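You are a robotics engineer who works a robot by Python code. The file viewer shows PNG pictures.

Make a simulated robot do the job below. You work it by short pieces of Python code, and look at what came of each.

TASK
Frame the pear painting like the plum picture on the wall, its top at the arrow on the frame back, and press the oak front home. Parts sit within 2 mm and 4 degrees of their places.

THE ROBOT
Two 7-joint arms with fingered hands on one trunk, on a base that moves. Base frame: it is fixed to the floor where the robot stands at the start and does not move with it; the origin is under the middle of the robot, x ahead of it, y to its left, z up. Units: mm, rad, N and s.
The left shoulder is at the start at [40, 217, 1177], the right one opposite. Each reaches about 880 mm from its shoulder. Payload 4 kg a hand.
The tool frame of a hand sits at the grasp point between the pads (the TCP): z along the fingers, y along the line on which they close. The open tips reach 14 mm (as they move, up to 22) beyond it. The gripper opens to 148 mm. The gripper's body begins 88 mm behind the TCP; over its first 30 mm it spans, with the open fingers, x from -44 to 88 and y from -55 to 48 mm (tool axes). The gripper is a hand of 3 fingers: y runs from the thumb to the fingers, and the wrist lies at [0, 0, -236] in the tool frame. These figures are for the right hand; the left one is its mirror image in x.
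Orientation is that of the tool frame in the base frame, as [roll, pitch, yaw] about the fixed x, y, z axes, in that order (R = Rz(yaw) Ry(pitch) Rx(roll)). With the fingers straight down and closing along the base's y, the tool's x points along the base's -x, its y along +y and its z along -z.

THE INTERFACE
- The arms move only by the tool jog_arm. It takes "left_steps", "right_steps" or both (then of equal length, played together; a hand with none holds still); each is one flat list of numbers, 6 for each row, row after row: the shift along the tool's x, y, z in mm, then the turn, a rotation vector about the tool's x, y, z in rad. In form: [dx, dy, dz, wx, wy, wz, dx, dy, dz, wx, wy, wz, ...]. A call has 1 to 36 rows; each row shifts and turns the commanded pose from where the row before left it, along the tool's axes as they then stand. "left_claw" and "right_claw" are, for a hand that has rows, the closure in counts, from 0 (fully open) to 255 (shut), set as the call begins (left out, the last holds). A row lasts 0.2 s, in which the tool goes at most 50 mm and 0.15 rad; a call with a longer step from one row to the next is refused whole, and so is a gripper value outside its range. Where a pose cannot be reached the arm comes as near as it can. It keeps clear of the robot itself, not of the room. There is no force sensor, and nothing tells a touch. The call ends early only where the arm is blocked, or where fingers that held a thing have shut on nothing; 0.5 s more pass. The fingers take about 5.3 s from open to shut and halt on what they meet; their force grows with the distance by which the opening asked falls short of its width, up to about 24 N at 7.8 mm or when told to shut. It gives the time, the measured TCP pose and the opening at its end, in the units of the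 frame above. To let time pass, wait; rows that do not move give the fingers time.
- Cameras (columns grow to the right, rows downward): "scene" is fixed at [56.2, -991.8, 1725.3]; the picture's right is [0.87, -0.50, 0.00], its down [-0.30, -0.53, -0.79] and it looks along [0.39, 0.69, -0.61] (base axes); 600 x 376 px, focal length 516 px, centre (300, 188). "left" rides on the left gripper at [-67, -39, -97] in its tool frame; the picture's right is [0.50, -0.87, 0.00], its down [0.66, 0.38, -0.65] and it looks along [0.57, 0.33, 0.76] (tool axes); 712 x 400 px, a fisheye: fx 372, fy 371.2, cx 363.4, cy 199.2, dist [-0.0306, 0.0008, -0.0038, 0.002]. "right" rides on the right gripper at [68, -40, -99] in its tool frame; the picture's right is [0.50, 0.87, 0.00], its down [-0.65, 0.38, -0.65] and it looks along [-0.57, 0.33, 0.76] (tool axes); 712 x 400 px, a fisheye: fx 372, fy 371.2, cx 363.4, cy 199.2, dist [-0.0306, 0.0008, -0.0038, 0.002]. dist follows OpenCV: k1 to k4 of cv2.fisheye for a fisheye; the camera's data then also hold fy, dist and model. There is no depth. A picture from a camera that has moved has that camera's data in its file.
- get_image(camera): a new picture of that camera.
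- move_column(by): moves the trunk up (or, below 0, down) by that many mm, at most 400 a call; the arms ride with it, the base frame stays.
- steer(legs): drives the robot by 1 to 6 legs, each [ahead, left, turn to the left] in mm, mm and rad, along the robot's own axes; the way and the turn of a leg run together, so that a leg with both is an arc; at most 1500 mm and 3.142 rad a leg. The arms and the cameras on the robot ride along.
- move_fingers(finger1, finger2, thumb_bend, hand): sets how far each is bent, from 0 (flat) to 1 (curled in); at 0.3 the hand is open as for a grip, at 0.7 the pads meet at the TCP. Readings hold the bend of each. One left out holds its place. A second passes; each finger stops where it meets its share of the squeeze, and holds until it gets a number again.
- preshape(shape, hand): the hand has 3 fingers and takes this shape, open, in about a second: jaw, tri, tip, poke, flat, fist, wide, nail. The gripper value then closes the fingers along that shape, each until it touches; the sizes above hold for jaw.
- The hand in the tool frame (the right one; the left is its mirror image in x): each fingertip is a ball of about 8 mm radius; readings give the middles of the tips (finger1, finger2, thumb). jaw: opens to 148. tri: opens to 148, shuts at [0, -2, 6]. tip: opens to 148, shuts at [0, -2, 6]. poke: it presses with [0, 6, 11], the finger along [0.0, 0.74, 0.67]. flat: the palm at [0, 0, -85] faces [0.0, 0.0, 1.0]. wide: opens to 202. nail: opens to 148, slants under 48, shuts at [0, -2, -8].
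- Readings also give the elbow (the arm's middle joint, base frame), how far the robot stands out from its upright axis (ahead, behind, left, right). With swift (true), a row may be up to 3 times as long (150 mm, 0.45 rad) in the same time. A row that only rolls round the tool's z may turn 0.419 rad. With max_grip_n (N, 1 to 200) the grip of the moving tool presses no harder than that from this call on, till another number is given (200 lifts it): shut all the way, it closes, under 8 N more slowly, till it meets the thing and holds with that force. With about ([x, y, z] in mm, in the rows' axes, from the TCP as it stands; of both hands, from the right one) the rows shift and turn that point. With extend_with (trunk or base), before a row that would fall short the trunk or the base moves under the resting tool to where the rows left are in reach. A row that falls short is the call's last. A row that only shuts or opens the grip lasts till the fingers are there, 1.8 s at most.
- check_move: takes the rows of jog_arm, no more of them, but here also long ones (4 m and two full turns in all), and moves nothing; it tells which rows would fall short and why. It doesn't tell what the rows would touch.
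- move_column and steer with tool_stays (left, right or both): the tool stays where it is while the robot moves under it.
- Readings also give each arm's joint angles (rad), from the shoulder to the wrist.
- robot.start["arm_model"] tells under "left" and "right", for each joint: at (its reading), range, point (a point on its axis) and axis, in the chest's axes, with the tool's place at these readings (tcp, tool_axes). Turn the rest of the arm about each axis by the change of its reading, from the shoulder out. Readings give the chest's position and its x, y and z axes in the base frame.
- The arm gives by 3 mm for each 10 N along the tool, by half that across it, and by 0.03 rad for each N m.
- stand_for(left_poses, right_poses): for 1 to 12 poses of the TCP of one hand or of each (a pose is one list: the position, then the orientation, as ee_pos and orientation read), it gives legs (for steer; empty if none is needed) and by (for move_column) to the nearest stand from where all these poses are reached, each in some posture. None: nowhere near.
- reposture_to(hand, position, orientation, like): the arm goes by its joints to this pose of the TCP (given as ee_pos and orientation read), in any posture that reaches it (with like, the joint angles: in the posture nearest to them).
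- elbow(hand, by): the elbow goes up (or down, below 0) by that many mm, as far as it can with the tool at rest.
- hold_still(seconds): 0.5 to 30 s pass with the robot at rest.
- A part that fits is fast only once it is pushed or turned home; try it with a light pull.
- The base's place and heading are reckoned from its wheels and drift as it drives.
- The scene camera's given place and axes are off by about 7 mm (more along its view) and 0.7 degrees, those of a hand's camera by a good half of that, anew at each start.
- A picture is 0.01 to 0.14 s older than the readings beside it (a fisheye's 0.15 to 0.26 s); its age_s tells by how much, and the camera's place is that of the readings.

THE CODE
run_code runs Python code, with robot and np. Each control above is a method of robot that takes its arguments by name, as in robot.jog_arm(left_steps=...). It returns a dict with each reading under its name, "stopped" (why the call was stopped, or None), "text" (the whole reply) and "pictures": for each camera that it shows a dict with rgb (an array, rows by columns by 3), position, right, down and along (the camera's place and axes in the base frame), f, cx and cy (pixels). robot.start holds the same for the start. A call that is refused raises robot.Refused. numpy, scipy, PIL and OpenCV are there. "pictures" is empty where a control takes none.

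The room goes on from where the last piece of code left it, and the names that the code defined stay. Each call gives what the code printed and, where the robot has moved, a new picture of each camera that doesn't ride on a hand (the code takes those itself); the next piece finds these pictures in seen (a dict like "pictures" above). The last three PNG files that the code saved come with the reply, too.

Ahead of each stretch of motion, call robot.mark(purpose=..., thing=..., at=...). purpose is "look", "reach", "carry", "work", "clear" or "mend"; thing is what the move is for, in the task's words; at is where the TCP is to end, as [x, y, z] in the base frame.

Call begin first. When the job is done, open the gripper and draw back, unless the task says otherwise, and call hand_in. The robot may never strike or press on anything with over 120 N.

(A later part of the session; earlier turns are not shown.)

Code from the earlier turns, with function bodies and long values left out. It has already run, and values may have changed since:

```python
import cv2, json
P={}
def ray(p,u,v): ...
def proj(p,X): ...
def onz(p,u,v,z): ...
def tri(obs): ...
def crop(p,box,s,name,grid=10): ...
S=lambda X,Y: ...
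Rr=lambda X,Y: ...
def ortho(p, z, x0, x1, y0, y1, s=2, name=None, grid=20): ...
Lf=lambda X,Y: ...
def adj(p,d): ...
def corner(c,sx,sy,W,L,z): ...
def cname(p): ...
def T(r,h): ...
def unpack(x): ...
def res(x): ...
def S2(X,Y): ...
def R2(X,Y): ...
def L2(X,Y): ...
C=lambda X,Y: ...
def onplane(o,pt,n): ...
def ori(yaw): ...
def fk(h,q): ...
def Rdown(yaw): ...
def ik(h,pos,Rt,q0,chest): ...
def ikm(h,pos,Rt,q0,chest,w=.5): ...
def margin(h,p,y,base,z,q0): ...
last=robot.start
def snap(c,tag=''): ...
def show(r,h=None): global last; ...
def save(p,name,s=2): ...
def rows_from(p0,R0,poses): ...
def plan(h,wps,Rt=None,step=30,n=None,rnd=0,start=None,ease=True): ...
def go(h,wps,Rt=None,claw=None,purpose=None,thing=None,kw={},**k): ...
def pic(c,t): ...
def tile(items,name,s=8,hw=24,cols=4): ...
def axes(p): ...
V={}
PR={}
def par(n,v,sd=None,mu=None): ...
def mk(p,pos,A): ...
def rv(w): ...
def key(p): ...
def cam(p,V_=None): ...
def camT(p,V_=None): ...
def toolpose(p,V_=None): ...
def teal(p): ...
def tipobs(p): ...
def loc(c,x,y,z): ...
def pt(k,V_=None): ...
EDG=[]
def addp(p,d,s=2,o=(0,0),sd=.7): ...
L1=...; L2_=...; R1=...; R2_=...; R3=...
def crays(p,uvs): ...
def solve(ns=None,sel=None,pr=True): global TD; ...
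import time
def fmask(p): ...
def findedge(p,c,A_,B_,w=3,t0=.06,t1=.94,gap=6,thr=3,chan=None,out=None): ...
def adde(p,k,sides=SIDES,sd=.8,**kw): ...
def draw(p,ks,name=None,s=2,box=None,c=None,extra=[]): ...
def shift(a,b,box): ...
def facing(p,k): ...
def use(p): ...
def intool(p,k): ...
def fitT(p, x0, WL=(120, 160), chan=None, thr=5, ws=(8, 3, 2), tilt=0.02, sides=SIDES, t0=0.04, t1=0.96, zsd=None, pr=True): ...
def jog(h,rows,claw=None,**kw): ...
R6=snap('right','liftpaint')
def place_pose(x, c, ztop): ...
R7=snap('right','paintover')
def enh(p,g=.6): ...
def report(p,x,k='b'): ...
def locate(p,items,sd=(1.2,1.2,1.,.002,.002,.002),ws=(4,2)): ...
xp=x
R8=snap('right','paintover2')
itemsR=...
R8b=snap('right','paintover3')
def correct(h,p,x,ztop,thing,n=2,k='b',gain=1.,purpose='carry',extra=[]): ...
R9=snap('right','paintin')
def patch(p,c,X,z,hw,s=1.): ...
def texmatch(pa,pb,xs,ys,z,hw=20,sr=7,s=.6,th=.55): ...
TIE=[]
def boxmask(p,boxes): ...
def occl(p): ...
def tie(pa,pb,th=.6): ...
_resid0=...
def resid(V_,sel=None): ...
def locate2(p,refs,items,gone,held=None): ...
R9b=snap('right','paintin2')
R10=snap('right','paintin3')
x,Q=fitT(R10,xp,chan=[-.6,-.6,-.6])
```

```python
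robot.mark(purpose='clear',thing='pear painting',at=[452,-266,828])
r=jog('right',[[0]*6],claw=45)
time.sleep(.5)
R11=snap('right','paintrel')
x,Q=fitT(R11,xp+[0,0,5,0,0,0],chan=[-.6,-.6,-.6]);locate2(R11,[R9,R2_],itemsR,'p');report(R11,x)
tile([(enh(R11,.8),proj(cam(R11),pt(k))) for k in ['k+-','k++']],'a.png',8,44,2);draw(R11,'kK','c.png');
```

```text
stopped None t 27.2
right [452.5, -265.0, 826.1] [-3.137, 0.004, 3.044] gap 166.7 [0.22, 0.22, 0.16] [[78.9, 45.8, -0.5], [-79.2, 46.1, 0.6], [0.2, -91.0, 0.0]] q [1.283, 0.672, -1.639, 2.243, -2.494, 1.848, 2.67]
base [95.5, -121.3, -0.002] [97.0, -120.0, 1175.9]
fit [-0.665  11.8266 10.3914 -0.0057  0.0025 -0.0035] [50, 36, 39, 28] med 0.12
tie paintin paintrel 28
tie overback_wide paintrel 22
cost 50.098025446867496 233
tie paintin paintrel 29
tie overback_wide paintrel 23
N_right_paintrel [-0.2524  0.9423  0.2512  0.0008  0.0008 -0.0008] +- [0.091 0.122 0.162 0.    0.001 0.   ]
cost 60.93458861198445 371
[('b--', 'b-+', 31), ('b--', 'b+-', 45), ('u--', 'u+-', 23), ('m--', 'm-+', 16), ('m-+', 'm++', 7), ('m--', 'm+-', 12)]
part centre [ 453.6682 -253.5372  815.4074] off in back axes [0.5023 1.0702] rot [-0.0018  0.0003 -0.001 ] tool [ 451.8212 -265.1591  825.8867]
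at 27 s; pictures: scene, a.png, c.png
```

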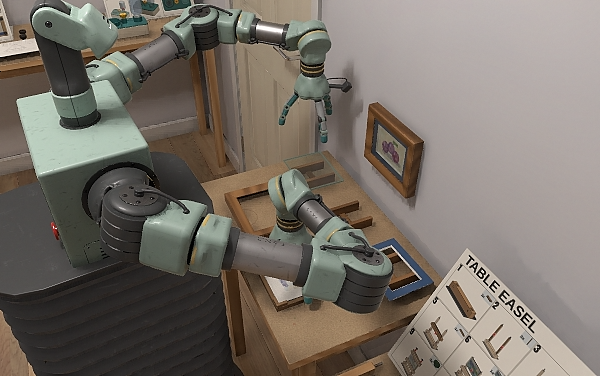

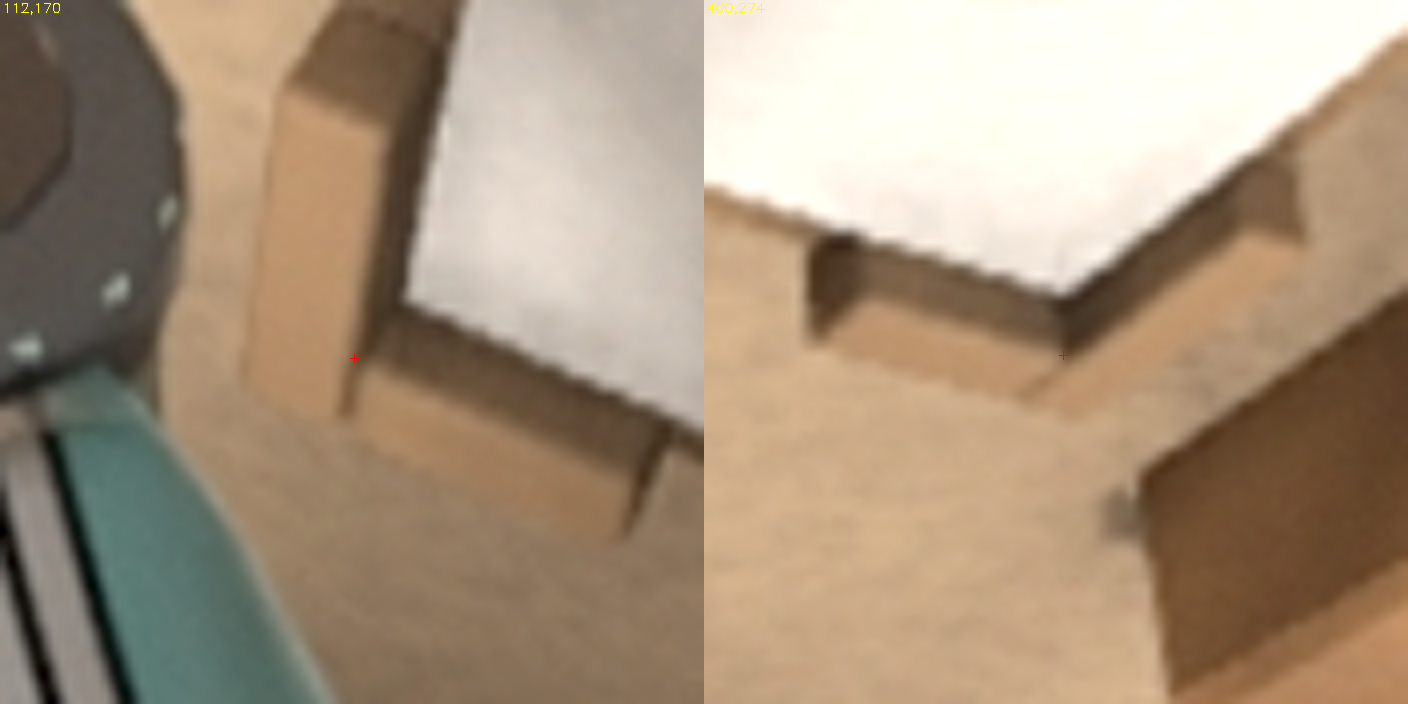

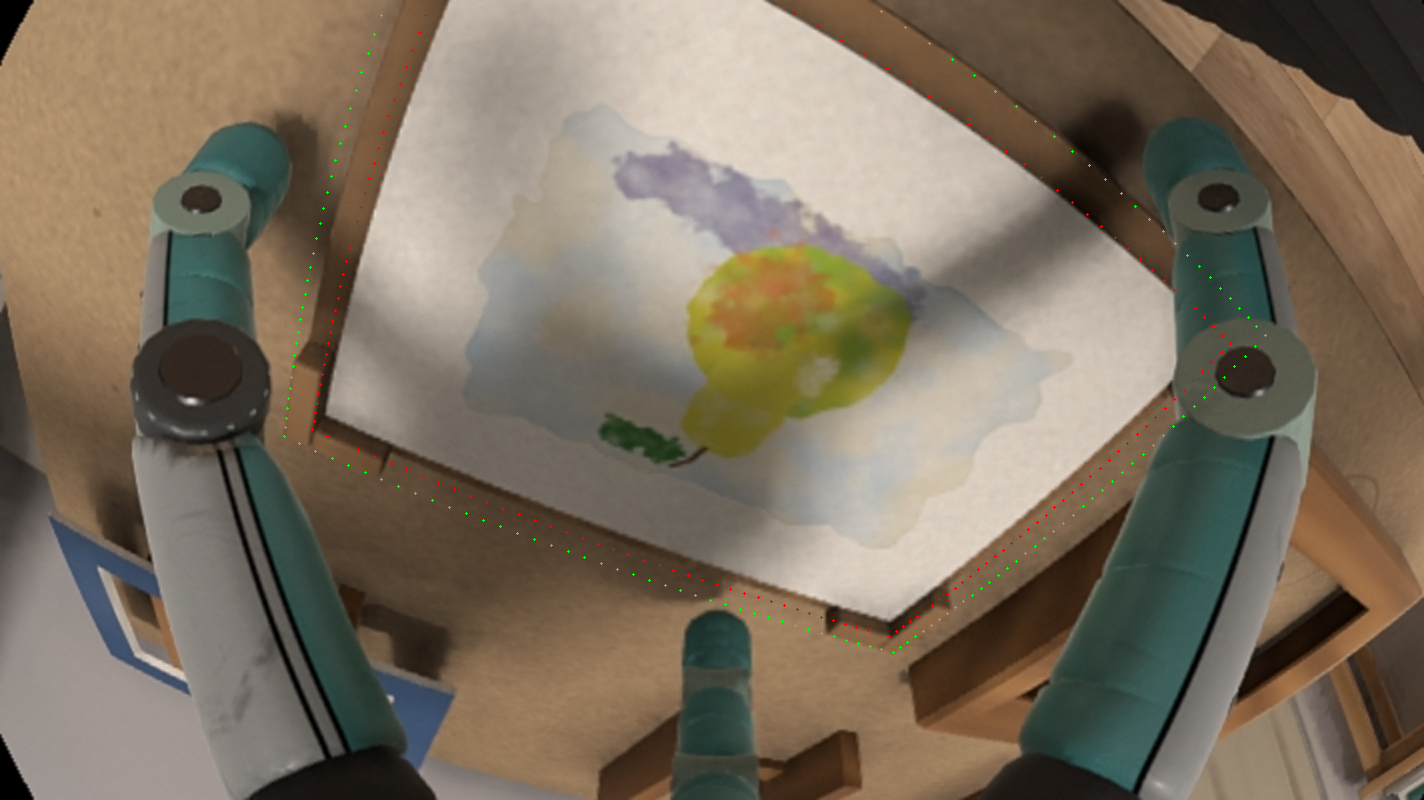

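```python
t0_,R0_=T(last,'right')
tgt,Rt=place_pose(np.array([0,9.7,7,0,0,0]),V['m'],V['zm'][0]);print(tgt)
r=go('right',[t0_+[0,0,22],t0_+[40,-22,40],tgt+[-25,12,32],tgt+[0,0,20],tgt],Rt,purpose='reach',thing='blue mat',step=20,rnd=6)
time.sleep(.5)
M1=snap('right','atmat')
xm,Q=fitT(M1,[0,9.7,7,0,0,0],chan=[1,0,-1],thr=4,ws=(10,3,2))
draw(M1,'','a.png',c=camT(M1),extra=[Q]);
```

```text
[ 658.7016 -382.4169  836.2853]
stopped None t 30.7
right [658.4, -383.9, 836.7] [3.14, -0.001, 3.09] gap 166.7 [0.22, 0.22, 0.16] [[78.9, 45.8, -0.5], [-79.2, 46.1, 0.6], [0.2, -91.0, 0.0]] q [1.395, 0.681, -1.595, 1.396, -2.197, 1.693, 1.836]
base [95.5, -121.3, -0.002] [97.5, -120.4, 1175.9]
fit [-0.5985 10.5269  9.0643  0.0025 -0.0048  0.0061] [50, 36, 39, 28] med 0.12
at 31 s; pictures: scene, a.png
```

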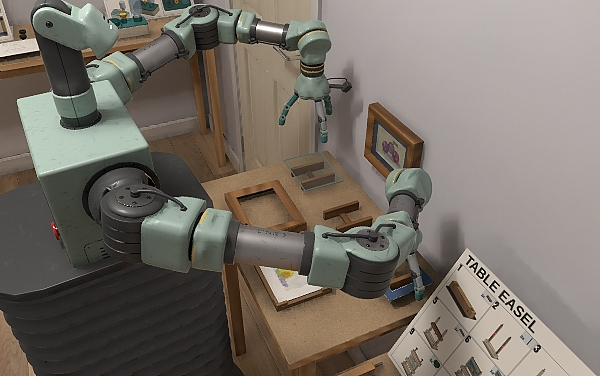

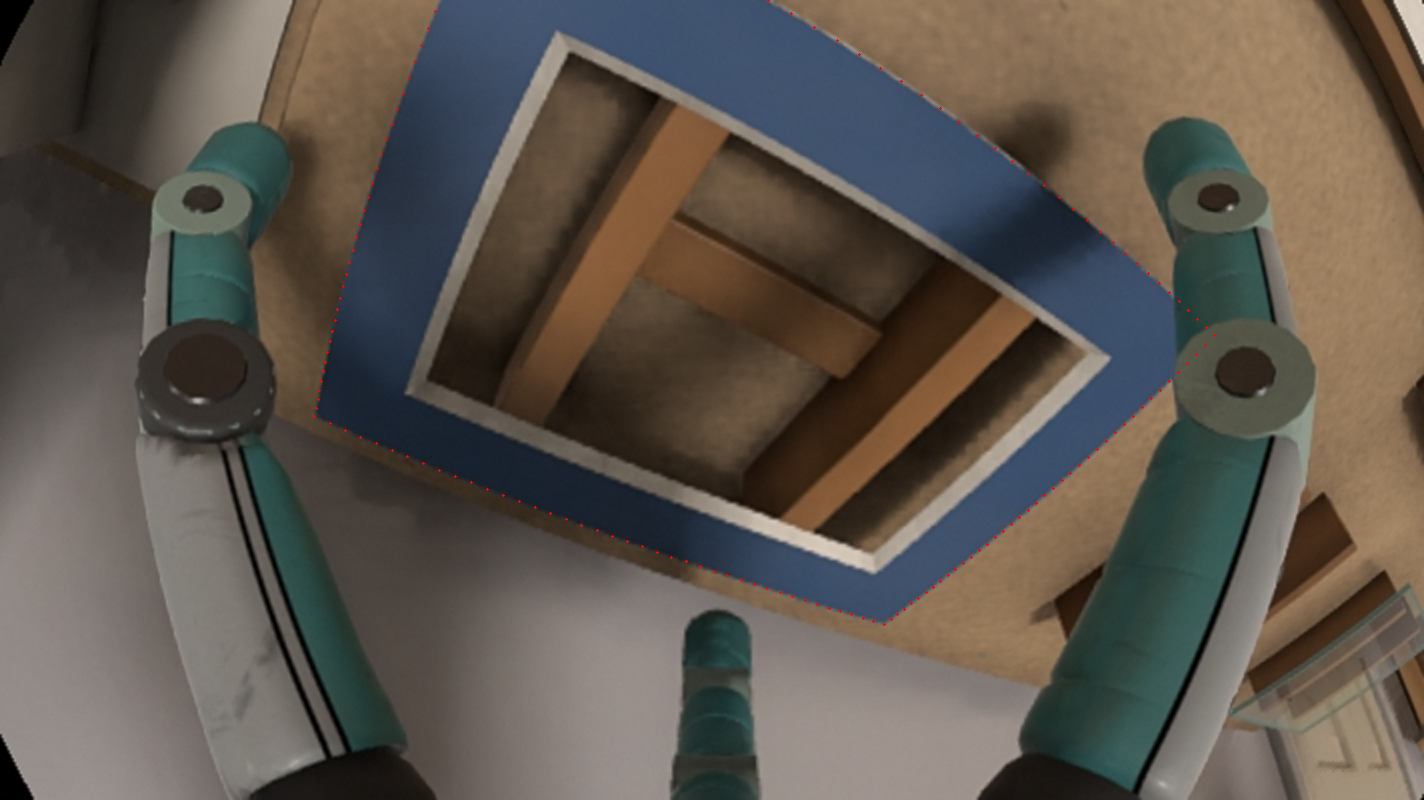

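```python
robot.mark(purpose='reach',thing='blue mat',at=[659,-383,835])
r=jog('right',[[-.5,.6,1.7,0,0,.004]]+[[0]*6]*4,claw=255,max_grip_n=7)
time.sleep(.5)
M2=snap('right','gripmat');xm,Q=fitT(M2,[0,10.5,7.3,0,0,0],chan=[1,0,-1],thr=4)
draw(M2,'','a.png',c=camT(M2),extra=[Q])
if 5<xm[2]<9 and last['right_finger_gap']>130:
    t0_,R0_=T(last,'right')
    r=go('right',[t0_+[0,0,12],t0_+[-15,8,26]],purpose='carry',thing='blue mat',n=5,rnd=3)
    M3=snap('right','liftmat');xm,Q=fitT(M3,xm,chan=[1,0,-1],thr=4)
    draw(M3,'','b.png',c=camT(M3),extra=[Q])
```

```text
stopped None t 32.3
right [659.6, -382.7, 835.2] [3.139, -0.003, 3.081] gap 137.8 [0.33, 0.33, 0.32] [[67.3, 37.9, 6.6], [-65.5, 36.7, 6.2], [-0.2, -77.3, 6.9]] q [1.391, 0.677, -1.593, 1.393, -2.199, 1.691, 1.843]
base [95.5, -121.3, -0.002] [97.5, -120.4, 1175.9]
fit [ 0.2895 10.8351  5.3643 -0.0037 -0.0005 -0.0074] [38, 20, 12, 19] med 0.11
stopped None t 33.8
right [644.3, -375.2, 859.8] [3.141, -0.001, 3.081] gap 135.2 [0.33, 0.34, 0.33] [[65.6, 36.9, 5.9], [-65.0, 37.2, 6.0], [0.2, -76.0, 6.6]] q [1.431, 0.707, -1.592, 1.497, -2.204, 1.742, 1.892]
base [95.5, -121.3, -0.002] [97.4, -120.4, 1175.9]
fit [-0.1523 11.0605  6.0473  0.0006 -0.0014 -0.0069] [38, 20, 11, 18] med 0.11
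at 34 s; pictures: scene, a.png, b.png
```

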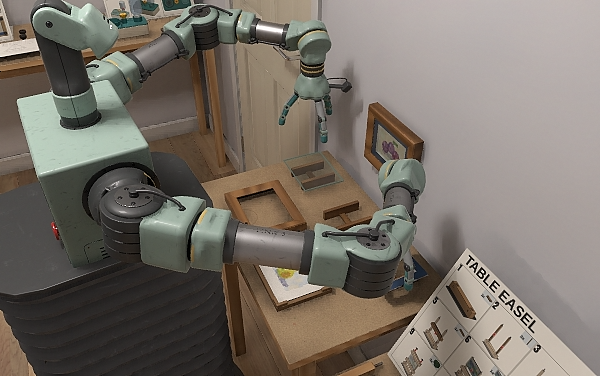

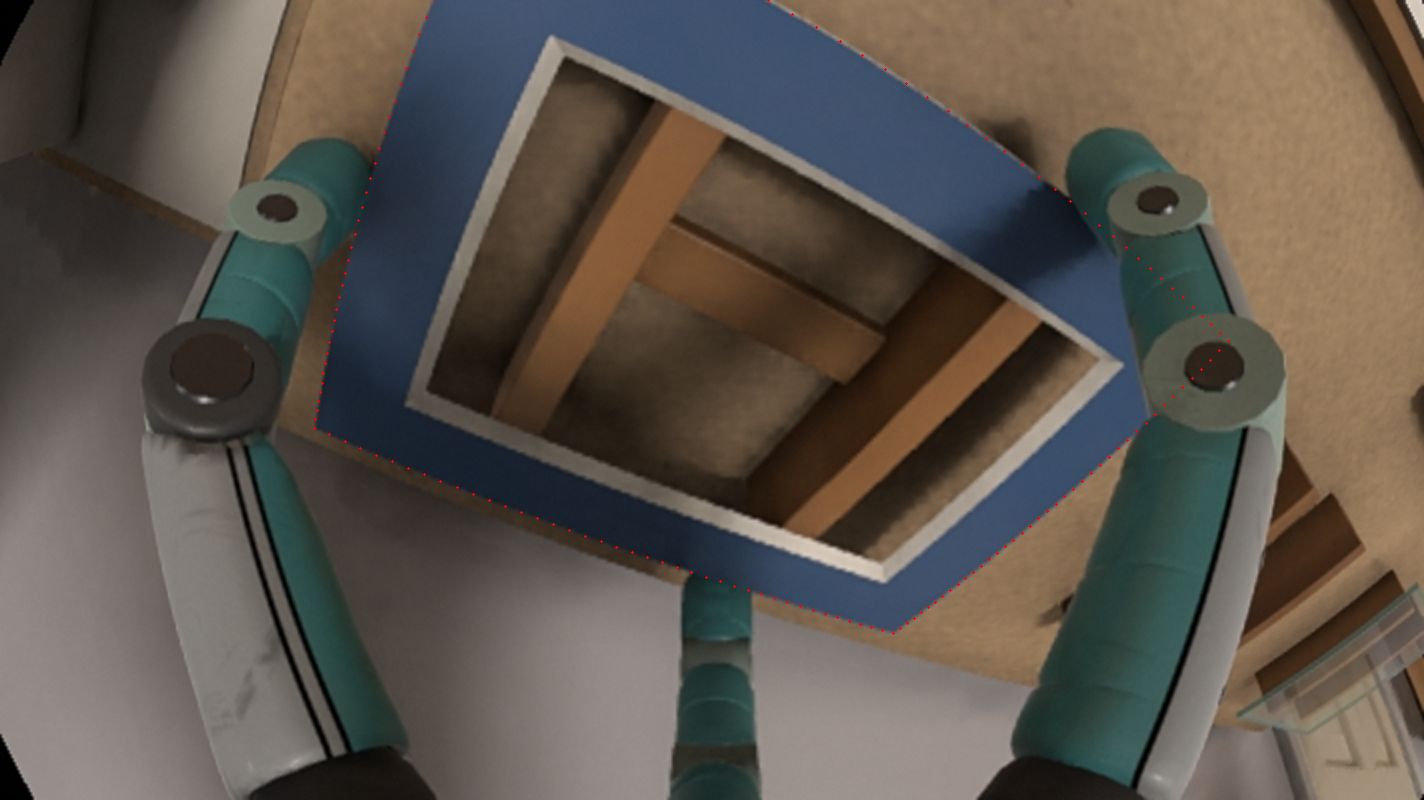

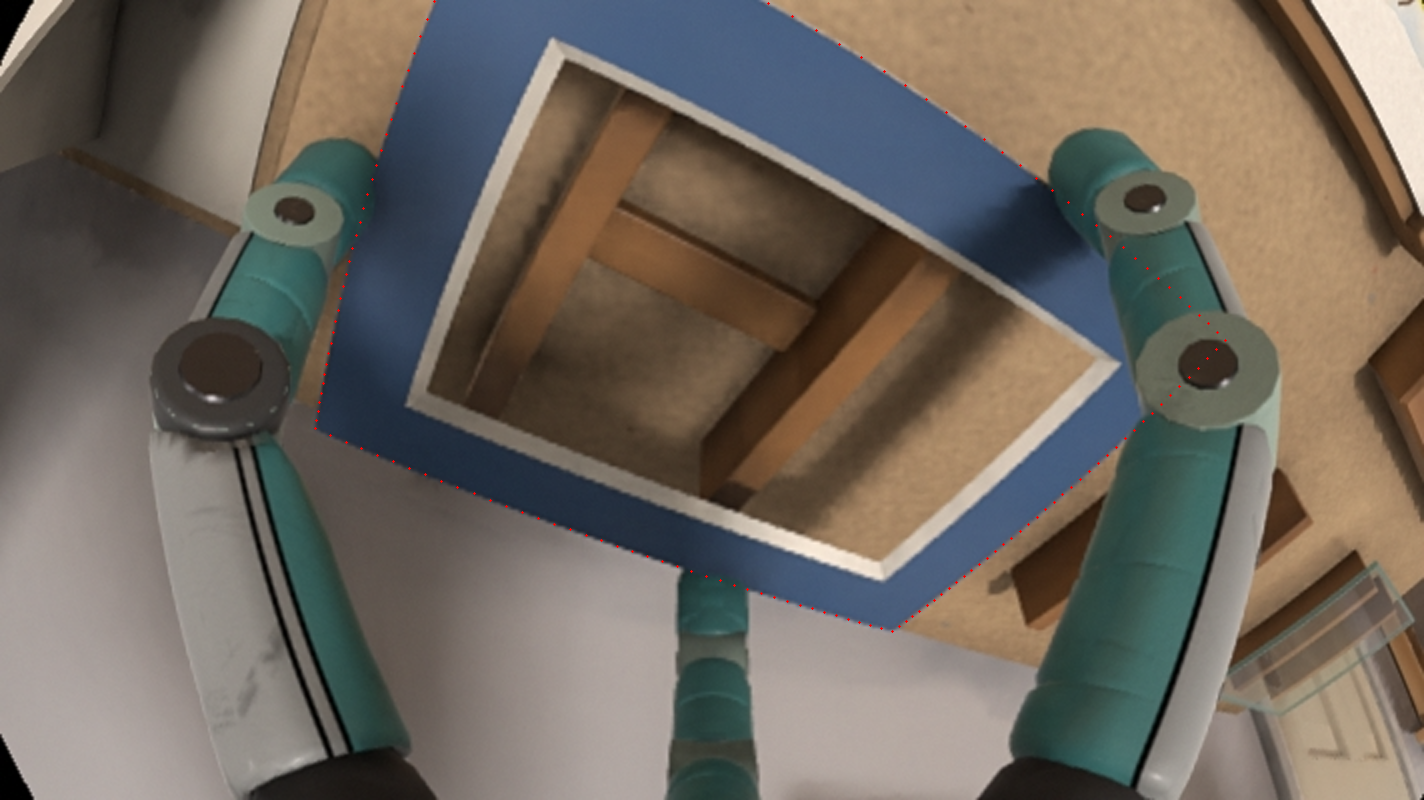

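```python
addp(R11,{'K+-':(240,385),'k+-':(356,355)},8,(112,170),sd=.8);addp(R11,{'K++':(1072-704,421),'k++':(1066-704,360)},8,(400,274),sd=.8)
adde(R11,'b',['x+','y+'],t0=.2,t1=.8,thr=2,w=1.5,sd=1.5)
solve(['b','WLb','WLk','zk','zb',key(R11),key(R2_)])
tgt,Rt=place_pose(xm,V['b'],827.);print(tgt)
r=go('right',[tgt+[25,-12,25],tgt],Rt,purpose='carry',thing='blue mat',step=18,rnd=10)
time.sleep(.5)
M4=snap('right','matover')
itemsR2=[('b',['x-','y-'],dict(t0=.18,t1=.82,thr=2,sd=1.)),('u',['y-'],dict(thr=4,chan=[.6,.6,.6],sd=2.))]
xm,Q=fitT(M4,xm,chan=[1,0,-1],thr=4);locate2(M4,[R9,R11,R7],itemsR2,'pm',(xm,120,160,3));report(M4,xm)
draw(M4,'kKb','b.png');
```

```text
b [ 453.061  -254.5626   -0.094 ] +- [0.072 0.07  0.001]
WLb [135.3787 174.4163] +- [0.134 0.182]
WLk [121.4881 160.3161] +- [0.449 0.415]
zk [820.6608] +- [0.224]
zb [812.4374] +- [0.135]
N_right_paintrel [-0.248   0.9082  0.2457  0.0009  0.0007 -0.0007] +- [0.089 0.136 0.144 0.    0.001 0.   ]
N_right_overback_wide [-1.01    0.0418  0.0626  0.0009 -0.002   0.0014] +- [0.113 0.127 0.126 0.    0.001 0.   ]
cost 515.8593254404404 2931
[ 451.8038 -265.5559  833.0413]
stopped None t 36.9
right [451.9, -265.0, 832.0] [3.14, -0.003, 3.048] gap 135.2 [0.33, 0.34, 0.33] [[65.6, 36.9, 5.9], [-65.0, 37.2, 6.0], [0.2, -76.0, 6.6]] q [1.286, 0.675, -1.621, 2.25, -2.482, 1.859, 2.66]
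base [95.5, -121.3, -0.002] [96.5, -120.2, 1176.7]
fit [-0.3763 11.6239  6.0037  0.001  -0.0008 -0.0065] [38, 20, 11, 18] med 0.11
tie paintin matover 47
tie paintrel matover 31
tie paintover matover 44
cost 70.21104977220445 383
tie paintin matover 44
tie paintrel matover 30
tie paintover matover 42
N_right_matover [-0.1212 -0.4001  0.1808  0.0035 -0.0011  0.0005] +- [0.066 0.122 0.083 0.    0.    0.   ]
cost 67.01285597995184 419
[('b--', 'b-+', 16), ('b--', 'b+-', 15), ('u--', 'u+-', 17)]
part centre [ 453.0329 -252.8843  826.8276] off in back axes [-0.1855  1.6683] rot [-0.0009 -0.0002  0.0069] tool [ 451.5744 -264.4229  832.8305]
at 37 s; pictures: scene, b.png
```

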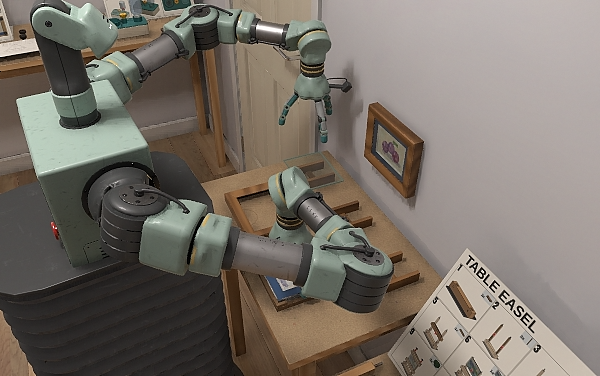

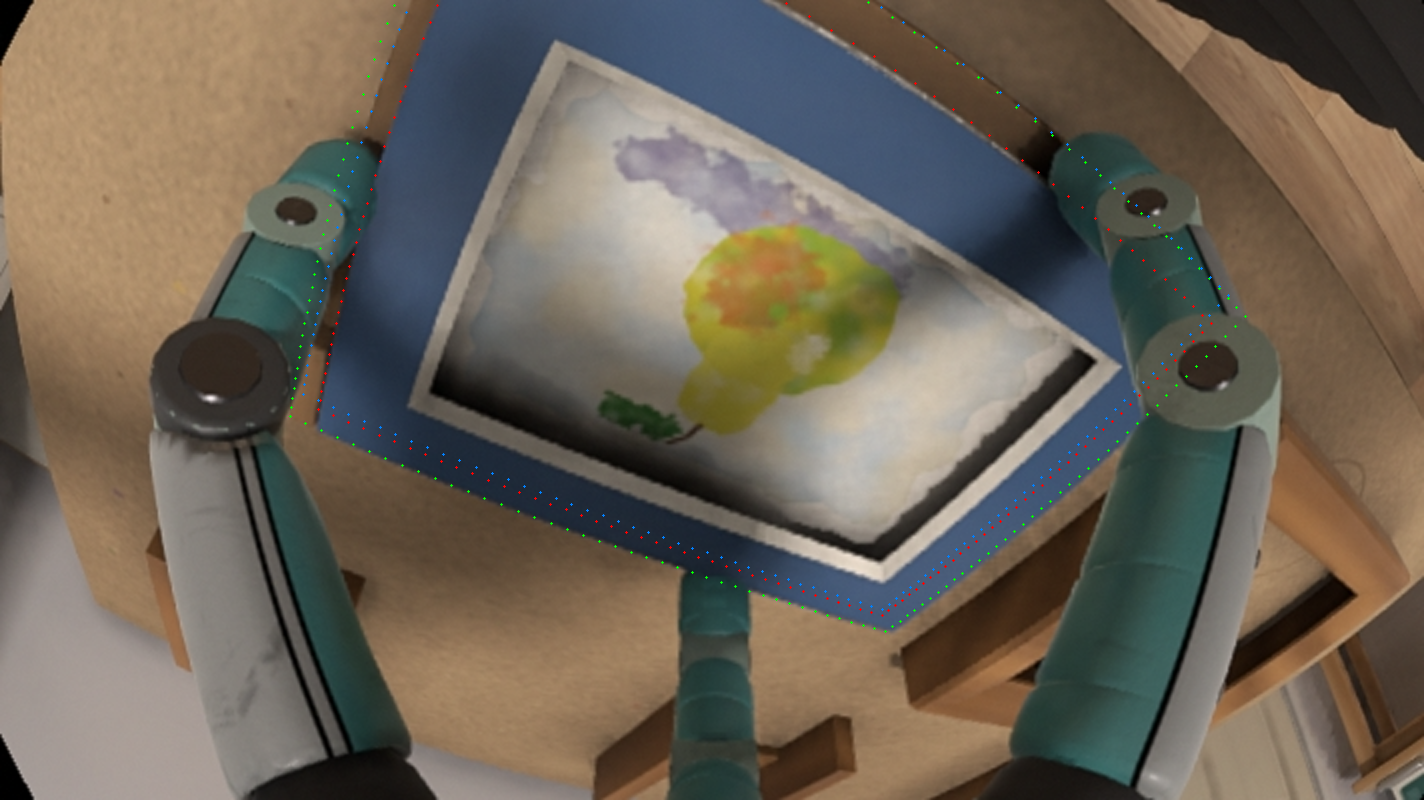

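```python
r=correct('right',M4,xm,824.2,'blue mat',n=2,gain=.75)
M5=snap('right','matover2')
xm,Q=fitT(M5,xm,chan=[1,0,-1],thr=4);locate2(M5,[R9,R11,R7],itemsR2,'pm',(xm,120,160,3));report(M5,xm)
```

```text
[-0.0406 -0.6266  1.3188 -0.0003  0.0001  0.0026 -0.0424 -0.627   1.3186 -0.0003  0.0001  0.0026]
stopped None t 37.8
right [451.5, -267.6, 830.6] [3.14, -0.003, 3.04] gap 134.8 [0.33, 0.34, 0.33] [[65.8, 38.3, 5.9], [-65.9, 37.7, 6.3], [-0.4, -73.7, 7.4]] q [1.281, 0.684, -1.62, 2.25, -2.484, 1.855, 2.662]
base [95.5, -121.3, -0.002] [96.4, -120.3, 1176.7]
fit [-0.2778 12.0051  5.5934  0.     -0.0037 -0.0037] [38, 21, 11, 19] med 0.02
tie paintin matover2 43
tie paintrel matover2 35
tie paintover matover2 45
cost 80.96718724848805 391
tie paintin matover2 45
tie paintrel matover2 34
tie paintover matover2 42
N_right_matover2 [-0.8918  1.6823 -0.2619  0.002   0.0006  0.0012] +- [0.059 0.12  0.074 0.    0.    0.   ]
cost 83.4334639031266 433
[('b--', 'b-+', 15), ('b--', 'b+-', 15), ('u--', 'u+-', 16)]
part centre [ 452.5473 -254.1796  825.5778] off in back axes [-0.5474  0.3331] rot [-0.0003 -0.0017 -0.005 ] tool [ 451.0501 -266.0936  831.1725]
at 38 s; pictures: scene
```

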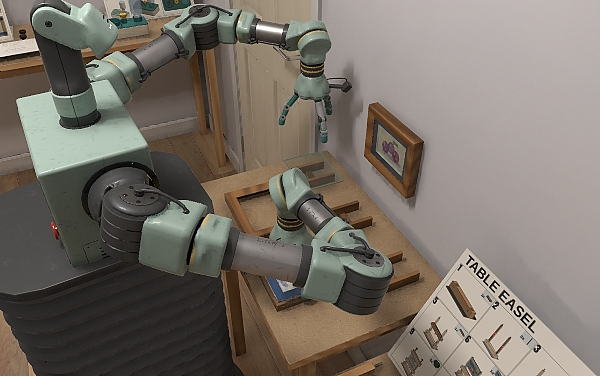

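```python
robot.mark(purpose='carry',thing='blue mat',at=[451.5,-266.3,826.5])
r=jog('right',[[-.5,-.2,1.4,0,0,-.001],[0,0,1.3,0,0,0],[0,0,1.2,0,0,0]])
M6=snap('right','matin')
xm,Q=fitT(M6,xm,chan=[1,0,-1],thr=4);locate2(M6,[R9,R11,R7],itemsR2,'pm',(xm,120,160,3));report(M6,xm)
tile([(enh(M6,.8),proj(cam(M6),pt(k))) for k in ['k+-','k++']],'a.png',8,44,2);save(M6,'c.png')
```

```text
stopped None t 38.7
right [451.7, -267.5, 827.7] [-3.142, -0.003, 3.042] gap 135.7 [0.33, 0.34, 0.33] [[65.8, 38.3, 5.9], [-65.9, 37.7, 6.3], [-0.4, -75.1, 6.8]] q [1.274, 0.682, -1.625, 2.246, -2.491, 1.852, 2.662]
base [95.5, -121.3, -0.002] [96.4, -120.1, 1176.7]
fit [-0.3436 11.9697  5.7149 -0.0014 -0.0049 -0.0058] [38, 21, 11, 19] med 0.12
tie paintin matin 41
tie paintrel matin 29
tie paintover matin 44
cost 68.18250214128877 379
tie paintin matin 39
tie paintrel matin 31
tie paintover matin 43
N_right_matin [ 0.2823  0.8972  1.4601  0.002   0.0012 -0.0006] +- [0.057 0.116 0.075 0.    0.    0.   ]
cost 72.15675699683311 426
[('b--', 'b-+', 19), ('b--', 'b+-', 14), ('u--', 'u+-', 16)]
part centre [ 452.7875 -254.4961  822.7169] off in back axes [-0.2785  0.0406] rot [ 0.0012 -0.0022 -0.0029] tool [ 451.2346 -266.3691  828.433 ]
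at 39 s; pictures: scene, a.png, c.png
```

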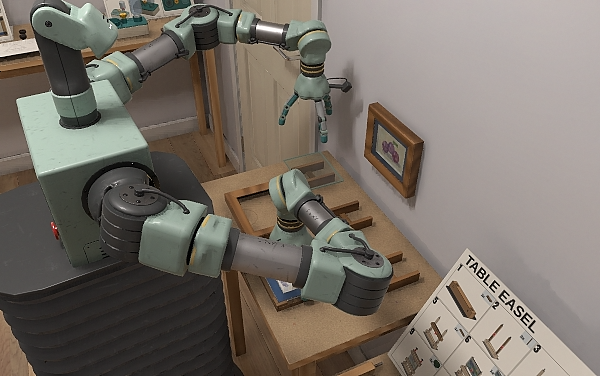

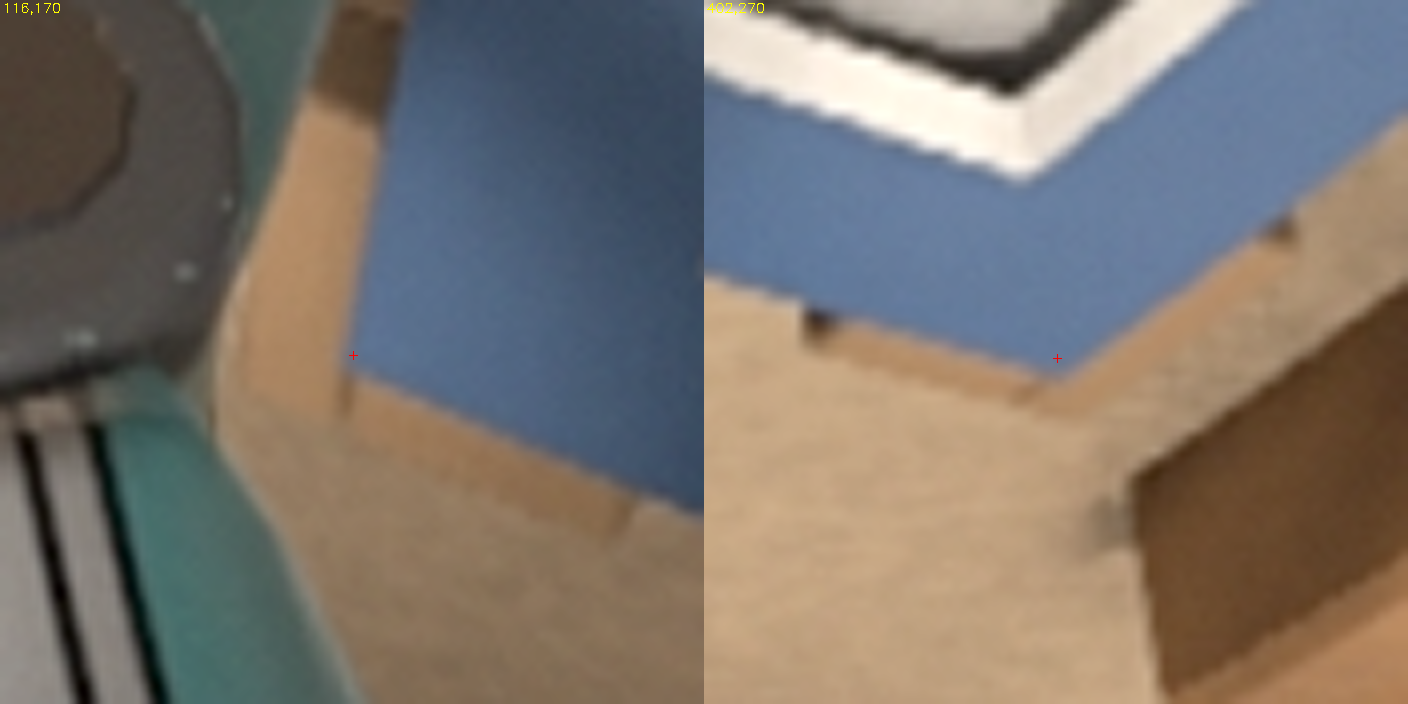

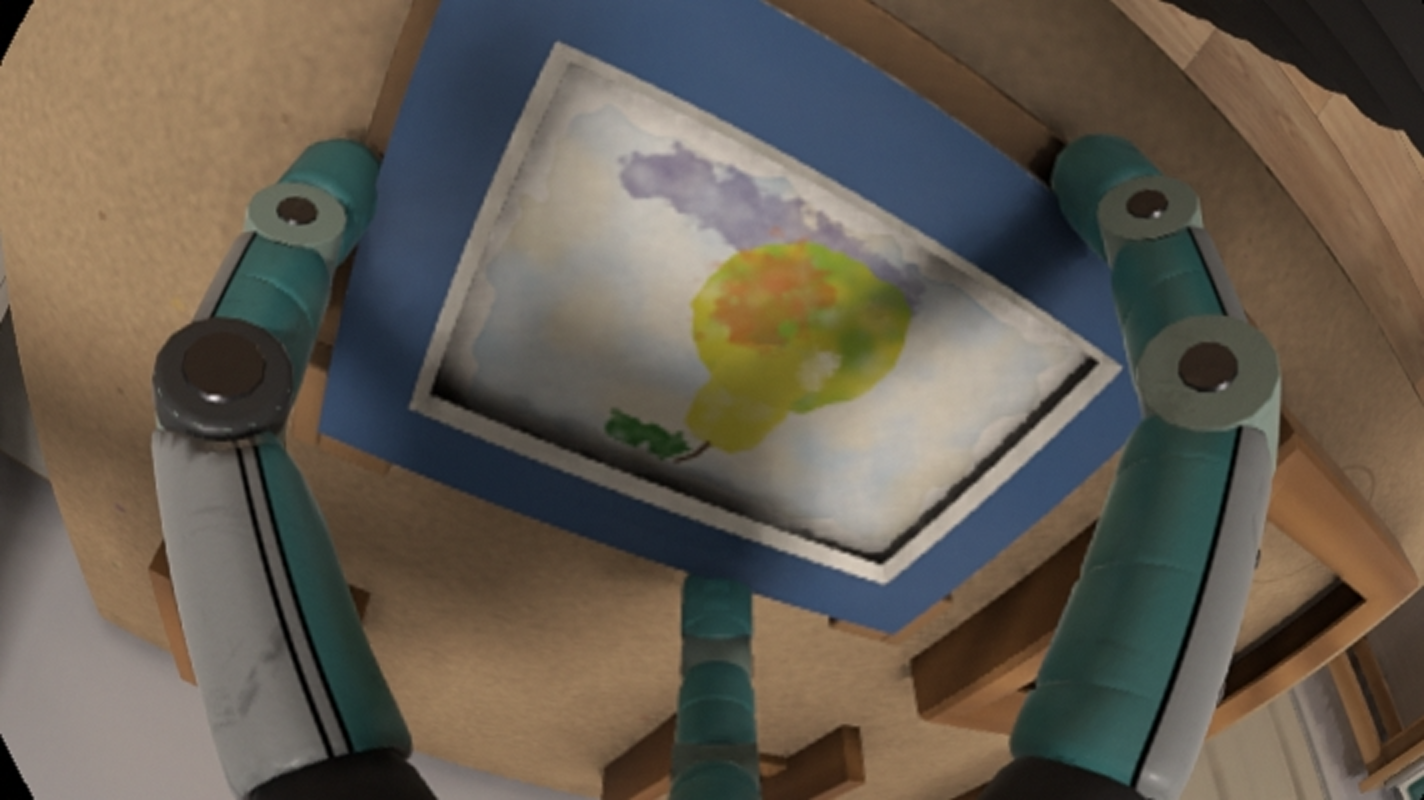

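```python
robot.mark(purpose='carry',thing='blue mat',at=[451.5,-266.5,827])
r=jog('right',[[-.1,0,.9,0,0,0]])
robot.mark(purpose='clear',thing='blue mat',at=[451.5,-266.5,827])
r=jog('right',[[0]*6],claw=45)
time.sleep(.5)
M7=snap('right','matrel')
x,Q=fitT(M7,xm+[0,0,3,0,0,0],chan=[1,0,-1],thr=4);locate2(M7,[R9,R11,R7],itemsR2,'pm');report(M7,x)
tile([(enh(M7,.8),proj(cam(M7),pt(k))) for k in ['k+-','k++']],'a.png',8,44,2);draw(M7,'kK','c.png');
```

```text
stopped None t 39.0
right [451.7, -267.6, 827.6] [-3.14, -0.003, 3.042] gap 135.8 [0.33, 0.34, 0.33] [[65.8, 38.3, 5.9], [-65.9, 37.7, 6.3], [-0.2, -73.8, 7.2]] q [1.274, 0.682, -1.625, 2.246, -2.491, 1.852, 2.662]
base [95.5, -121.3, -0.002] [96.4, -120.0, 1176.7]
stopped None t 40.6
right [451.4, -265.9, 826.9] [3.139, -0.001, 3.039] gap 166.8 [0.22, 0.22, 0.18] [[78.3, 44.8, 1.3], [-79.2, 45.9, -0.1], [-0.1, -91.2, 0.3]] q [1.271, 0.682, -1.625, 2.244, -2.492, 1.848, 2.662]
base [95.5, -121.3, -0.002] [96.4, -120.3, 1176.7]
fit [-0.6047 12.6687  8.319  -0.0001 -0.0056 -0.0097] [50, 34, 40, 26] med 0.12
tie paintin matrel 28
tie paintrel matrel 28
tie paintover matrel 28
cost 62.834426541742275 325
tie paintin matrel 29
tie paintrel matrel 30
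tie paintover matrel 27
N_right_matrel [-0.3302  0.3258 -1.0393  0.0009  0.0017 -0.0003] +- [0.075 0.111 0.127 0.    0.001 0.   ]
cost 74.84097439673033 425
[('b--', 'b-+', 28), ('b--', 'b+-', 46), ('u--', 'u+-', 22)]
part centre [ 452.9979 -253.7239  818.1986] off in back axes [-0.1415  0.8291] rot [-0.0001 -0.0026  0.0005] tool [ 451.1163 -266.2662  826.5184]
at 41 s; pictures: scene, a.png, c.png
```

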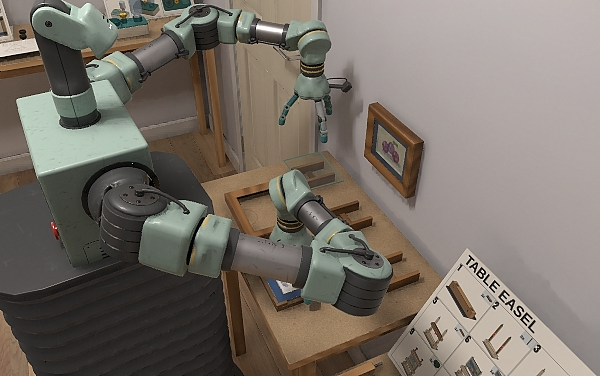

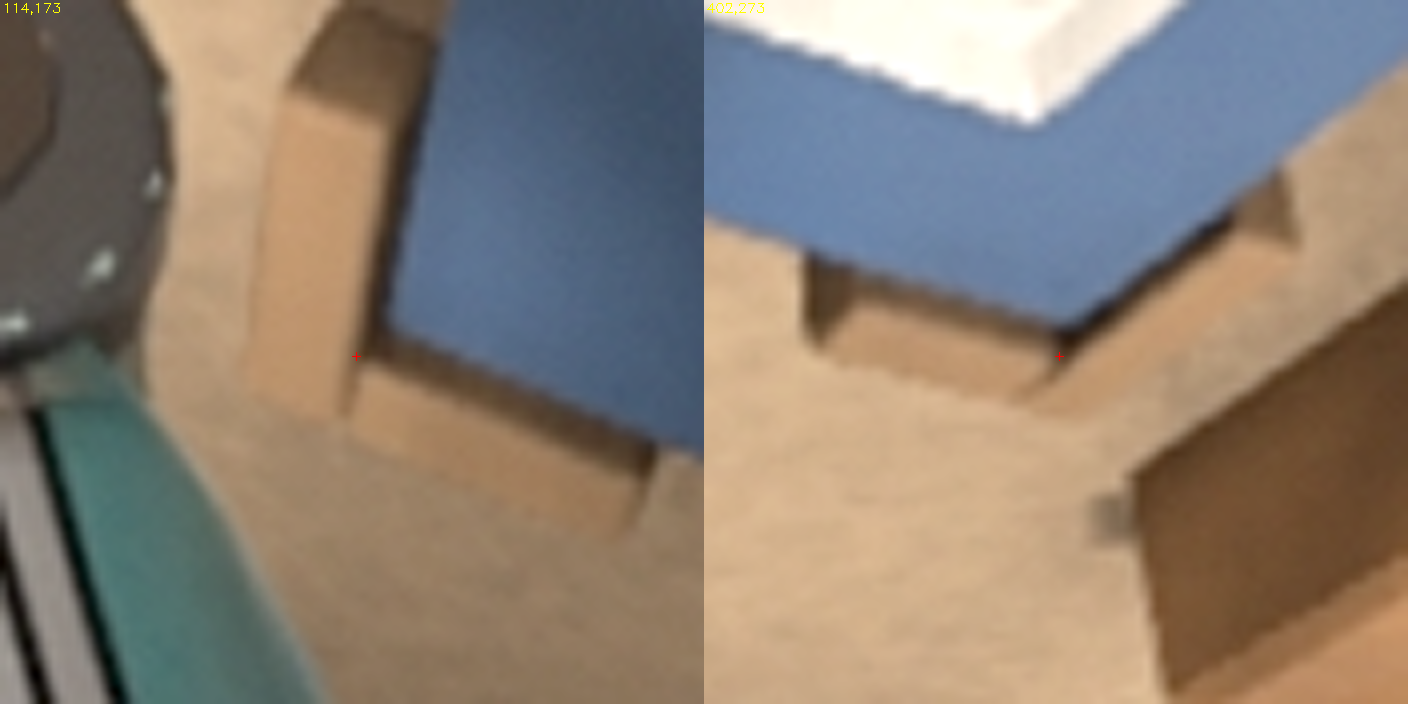

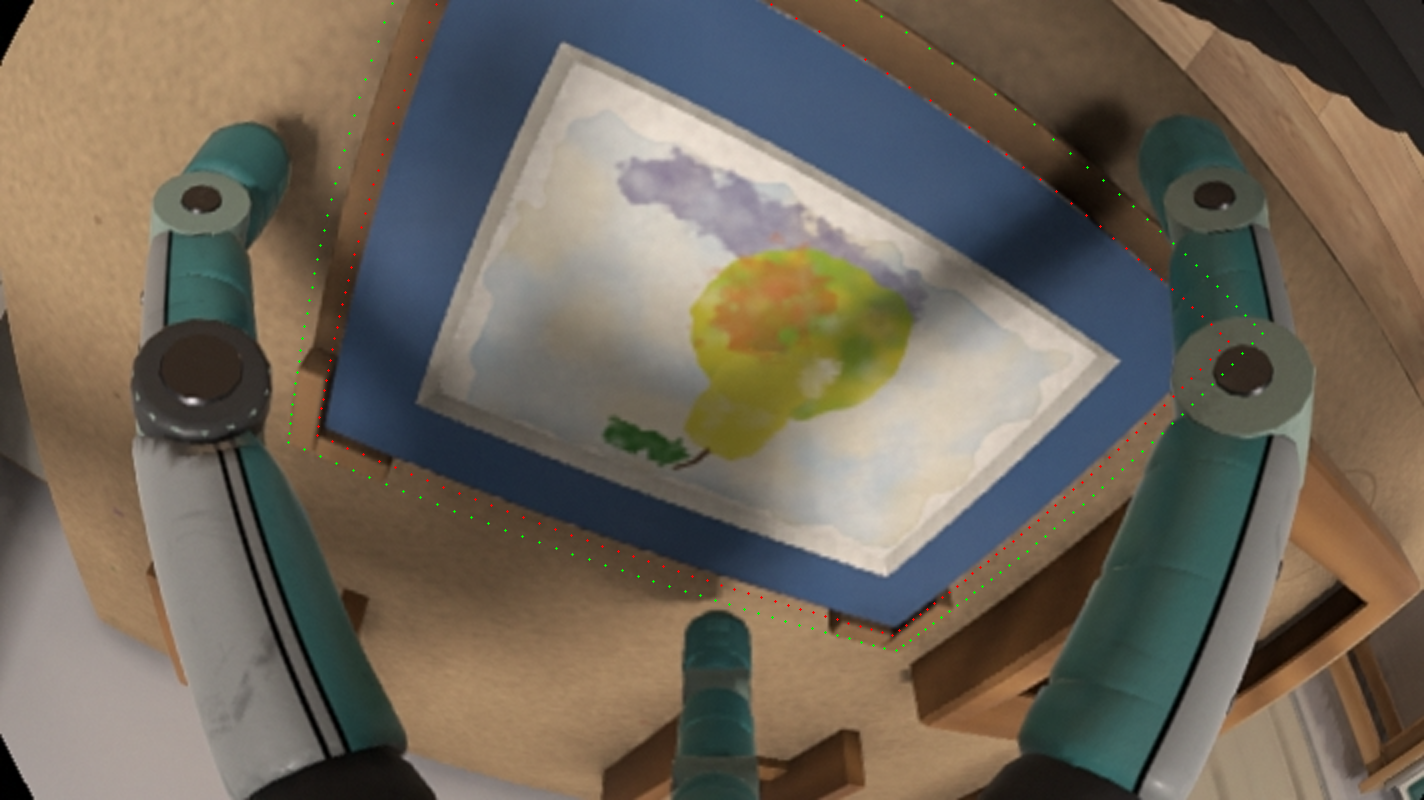

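```python
print(ikm('right',np.array([440,-530,875.]),Rdown(.42),np.array(last['right_joint angles']),np.array(last['chest position'])))
tgl,Rtl=place_pose(np.array([0,9.7,6.5,0,0,0]),V['g'],V['zg'][0]);print(tgl)
robot.mark(purpose='reach',thing='glass',at=list(map(float,tgl)))
r=robot.preshape(shape='wide',hand='left');show(r,'left')
t0_,_=T(last,'right')
rr=plan('right',[t0_+[0,0,32],[440,-530,875]],Rdown(.42),n=14,rnd=8)
rl=plan('left',[tgl+[0,0,60],tgl+[0,0,3]],Rtl,n=14,rnd=10)
r=robot.jog_arm(left_steps=rl,right_steps=rr,left_claw=45);show(r)
time.sleep(.5)
G1=snap('left','atglass');RS1=snap('right','side1')
save(G1,'a.png');draw(RS1,'kKbc','b.png');
```

```text
(array([ 1.2369,  1.4107, -1.442 ,  2.1357, -2.2468,  1.7203,  1.3562]), np.float64(0.0007949470183552691), np.float64(0.37754086213904614))
[693.2176  35.6438 834.5368]
stopped None t 41.5
left [693.8, 56.3, 983.7] [3.141, 0.003, 3.013] gap 200.3 [0.05, 0.05, 0.0] [[-95.4, 55.2, -11.5], [94.7, 54.2, -13.1], [0.0, -107.4, -12.5]] q [1.77, 0.447, -1.803, 1.241, -1.92, 1.796, -1.494]
base [95.5, -121.3, -0.002] [96.4, -120.2, 1176.7]
stopped None t 45.7
left [695.0, 33.3, 838.9] [3.138, -0.005, 3.03] gap 166.9 [0.23, 0.23, 0.18] [[-78.7, 44.5, -0.6], [78.2, 44.1, 0.1], [0.5, -90.7, 0.8]] q [1.51, 0.379, -1.805, 1.168, -1.984, 1.566, -1.354]
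right [439.8, -530.7, 875.2] [3.139, -0.005, -2.725] gap 166.8 [0.22, 0.22, 0.18] [[78.7, 44.9, 0.5], [-79.2, 45.9, -0.1], [-0.1, -91.2, 0.3]] q [1.468, 1.415, -1.682, 2.154, -2.215, 1.682, 1.395]
base [95.5, -121.3, -0.002] [95.2, -121.8, 1175.8]
at 46 s; pictures: scene, a.png, b.png
```

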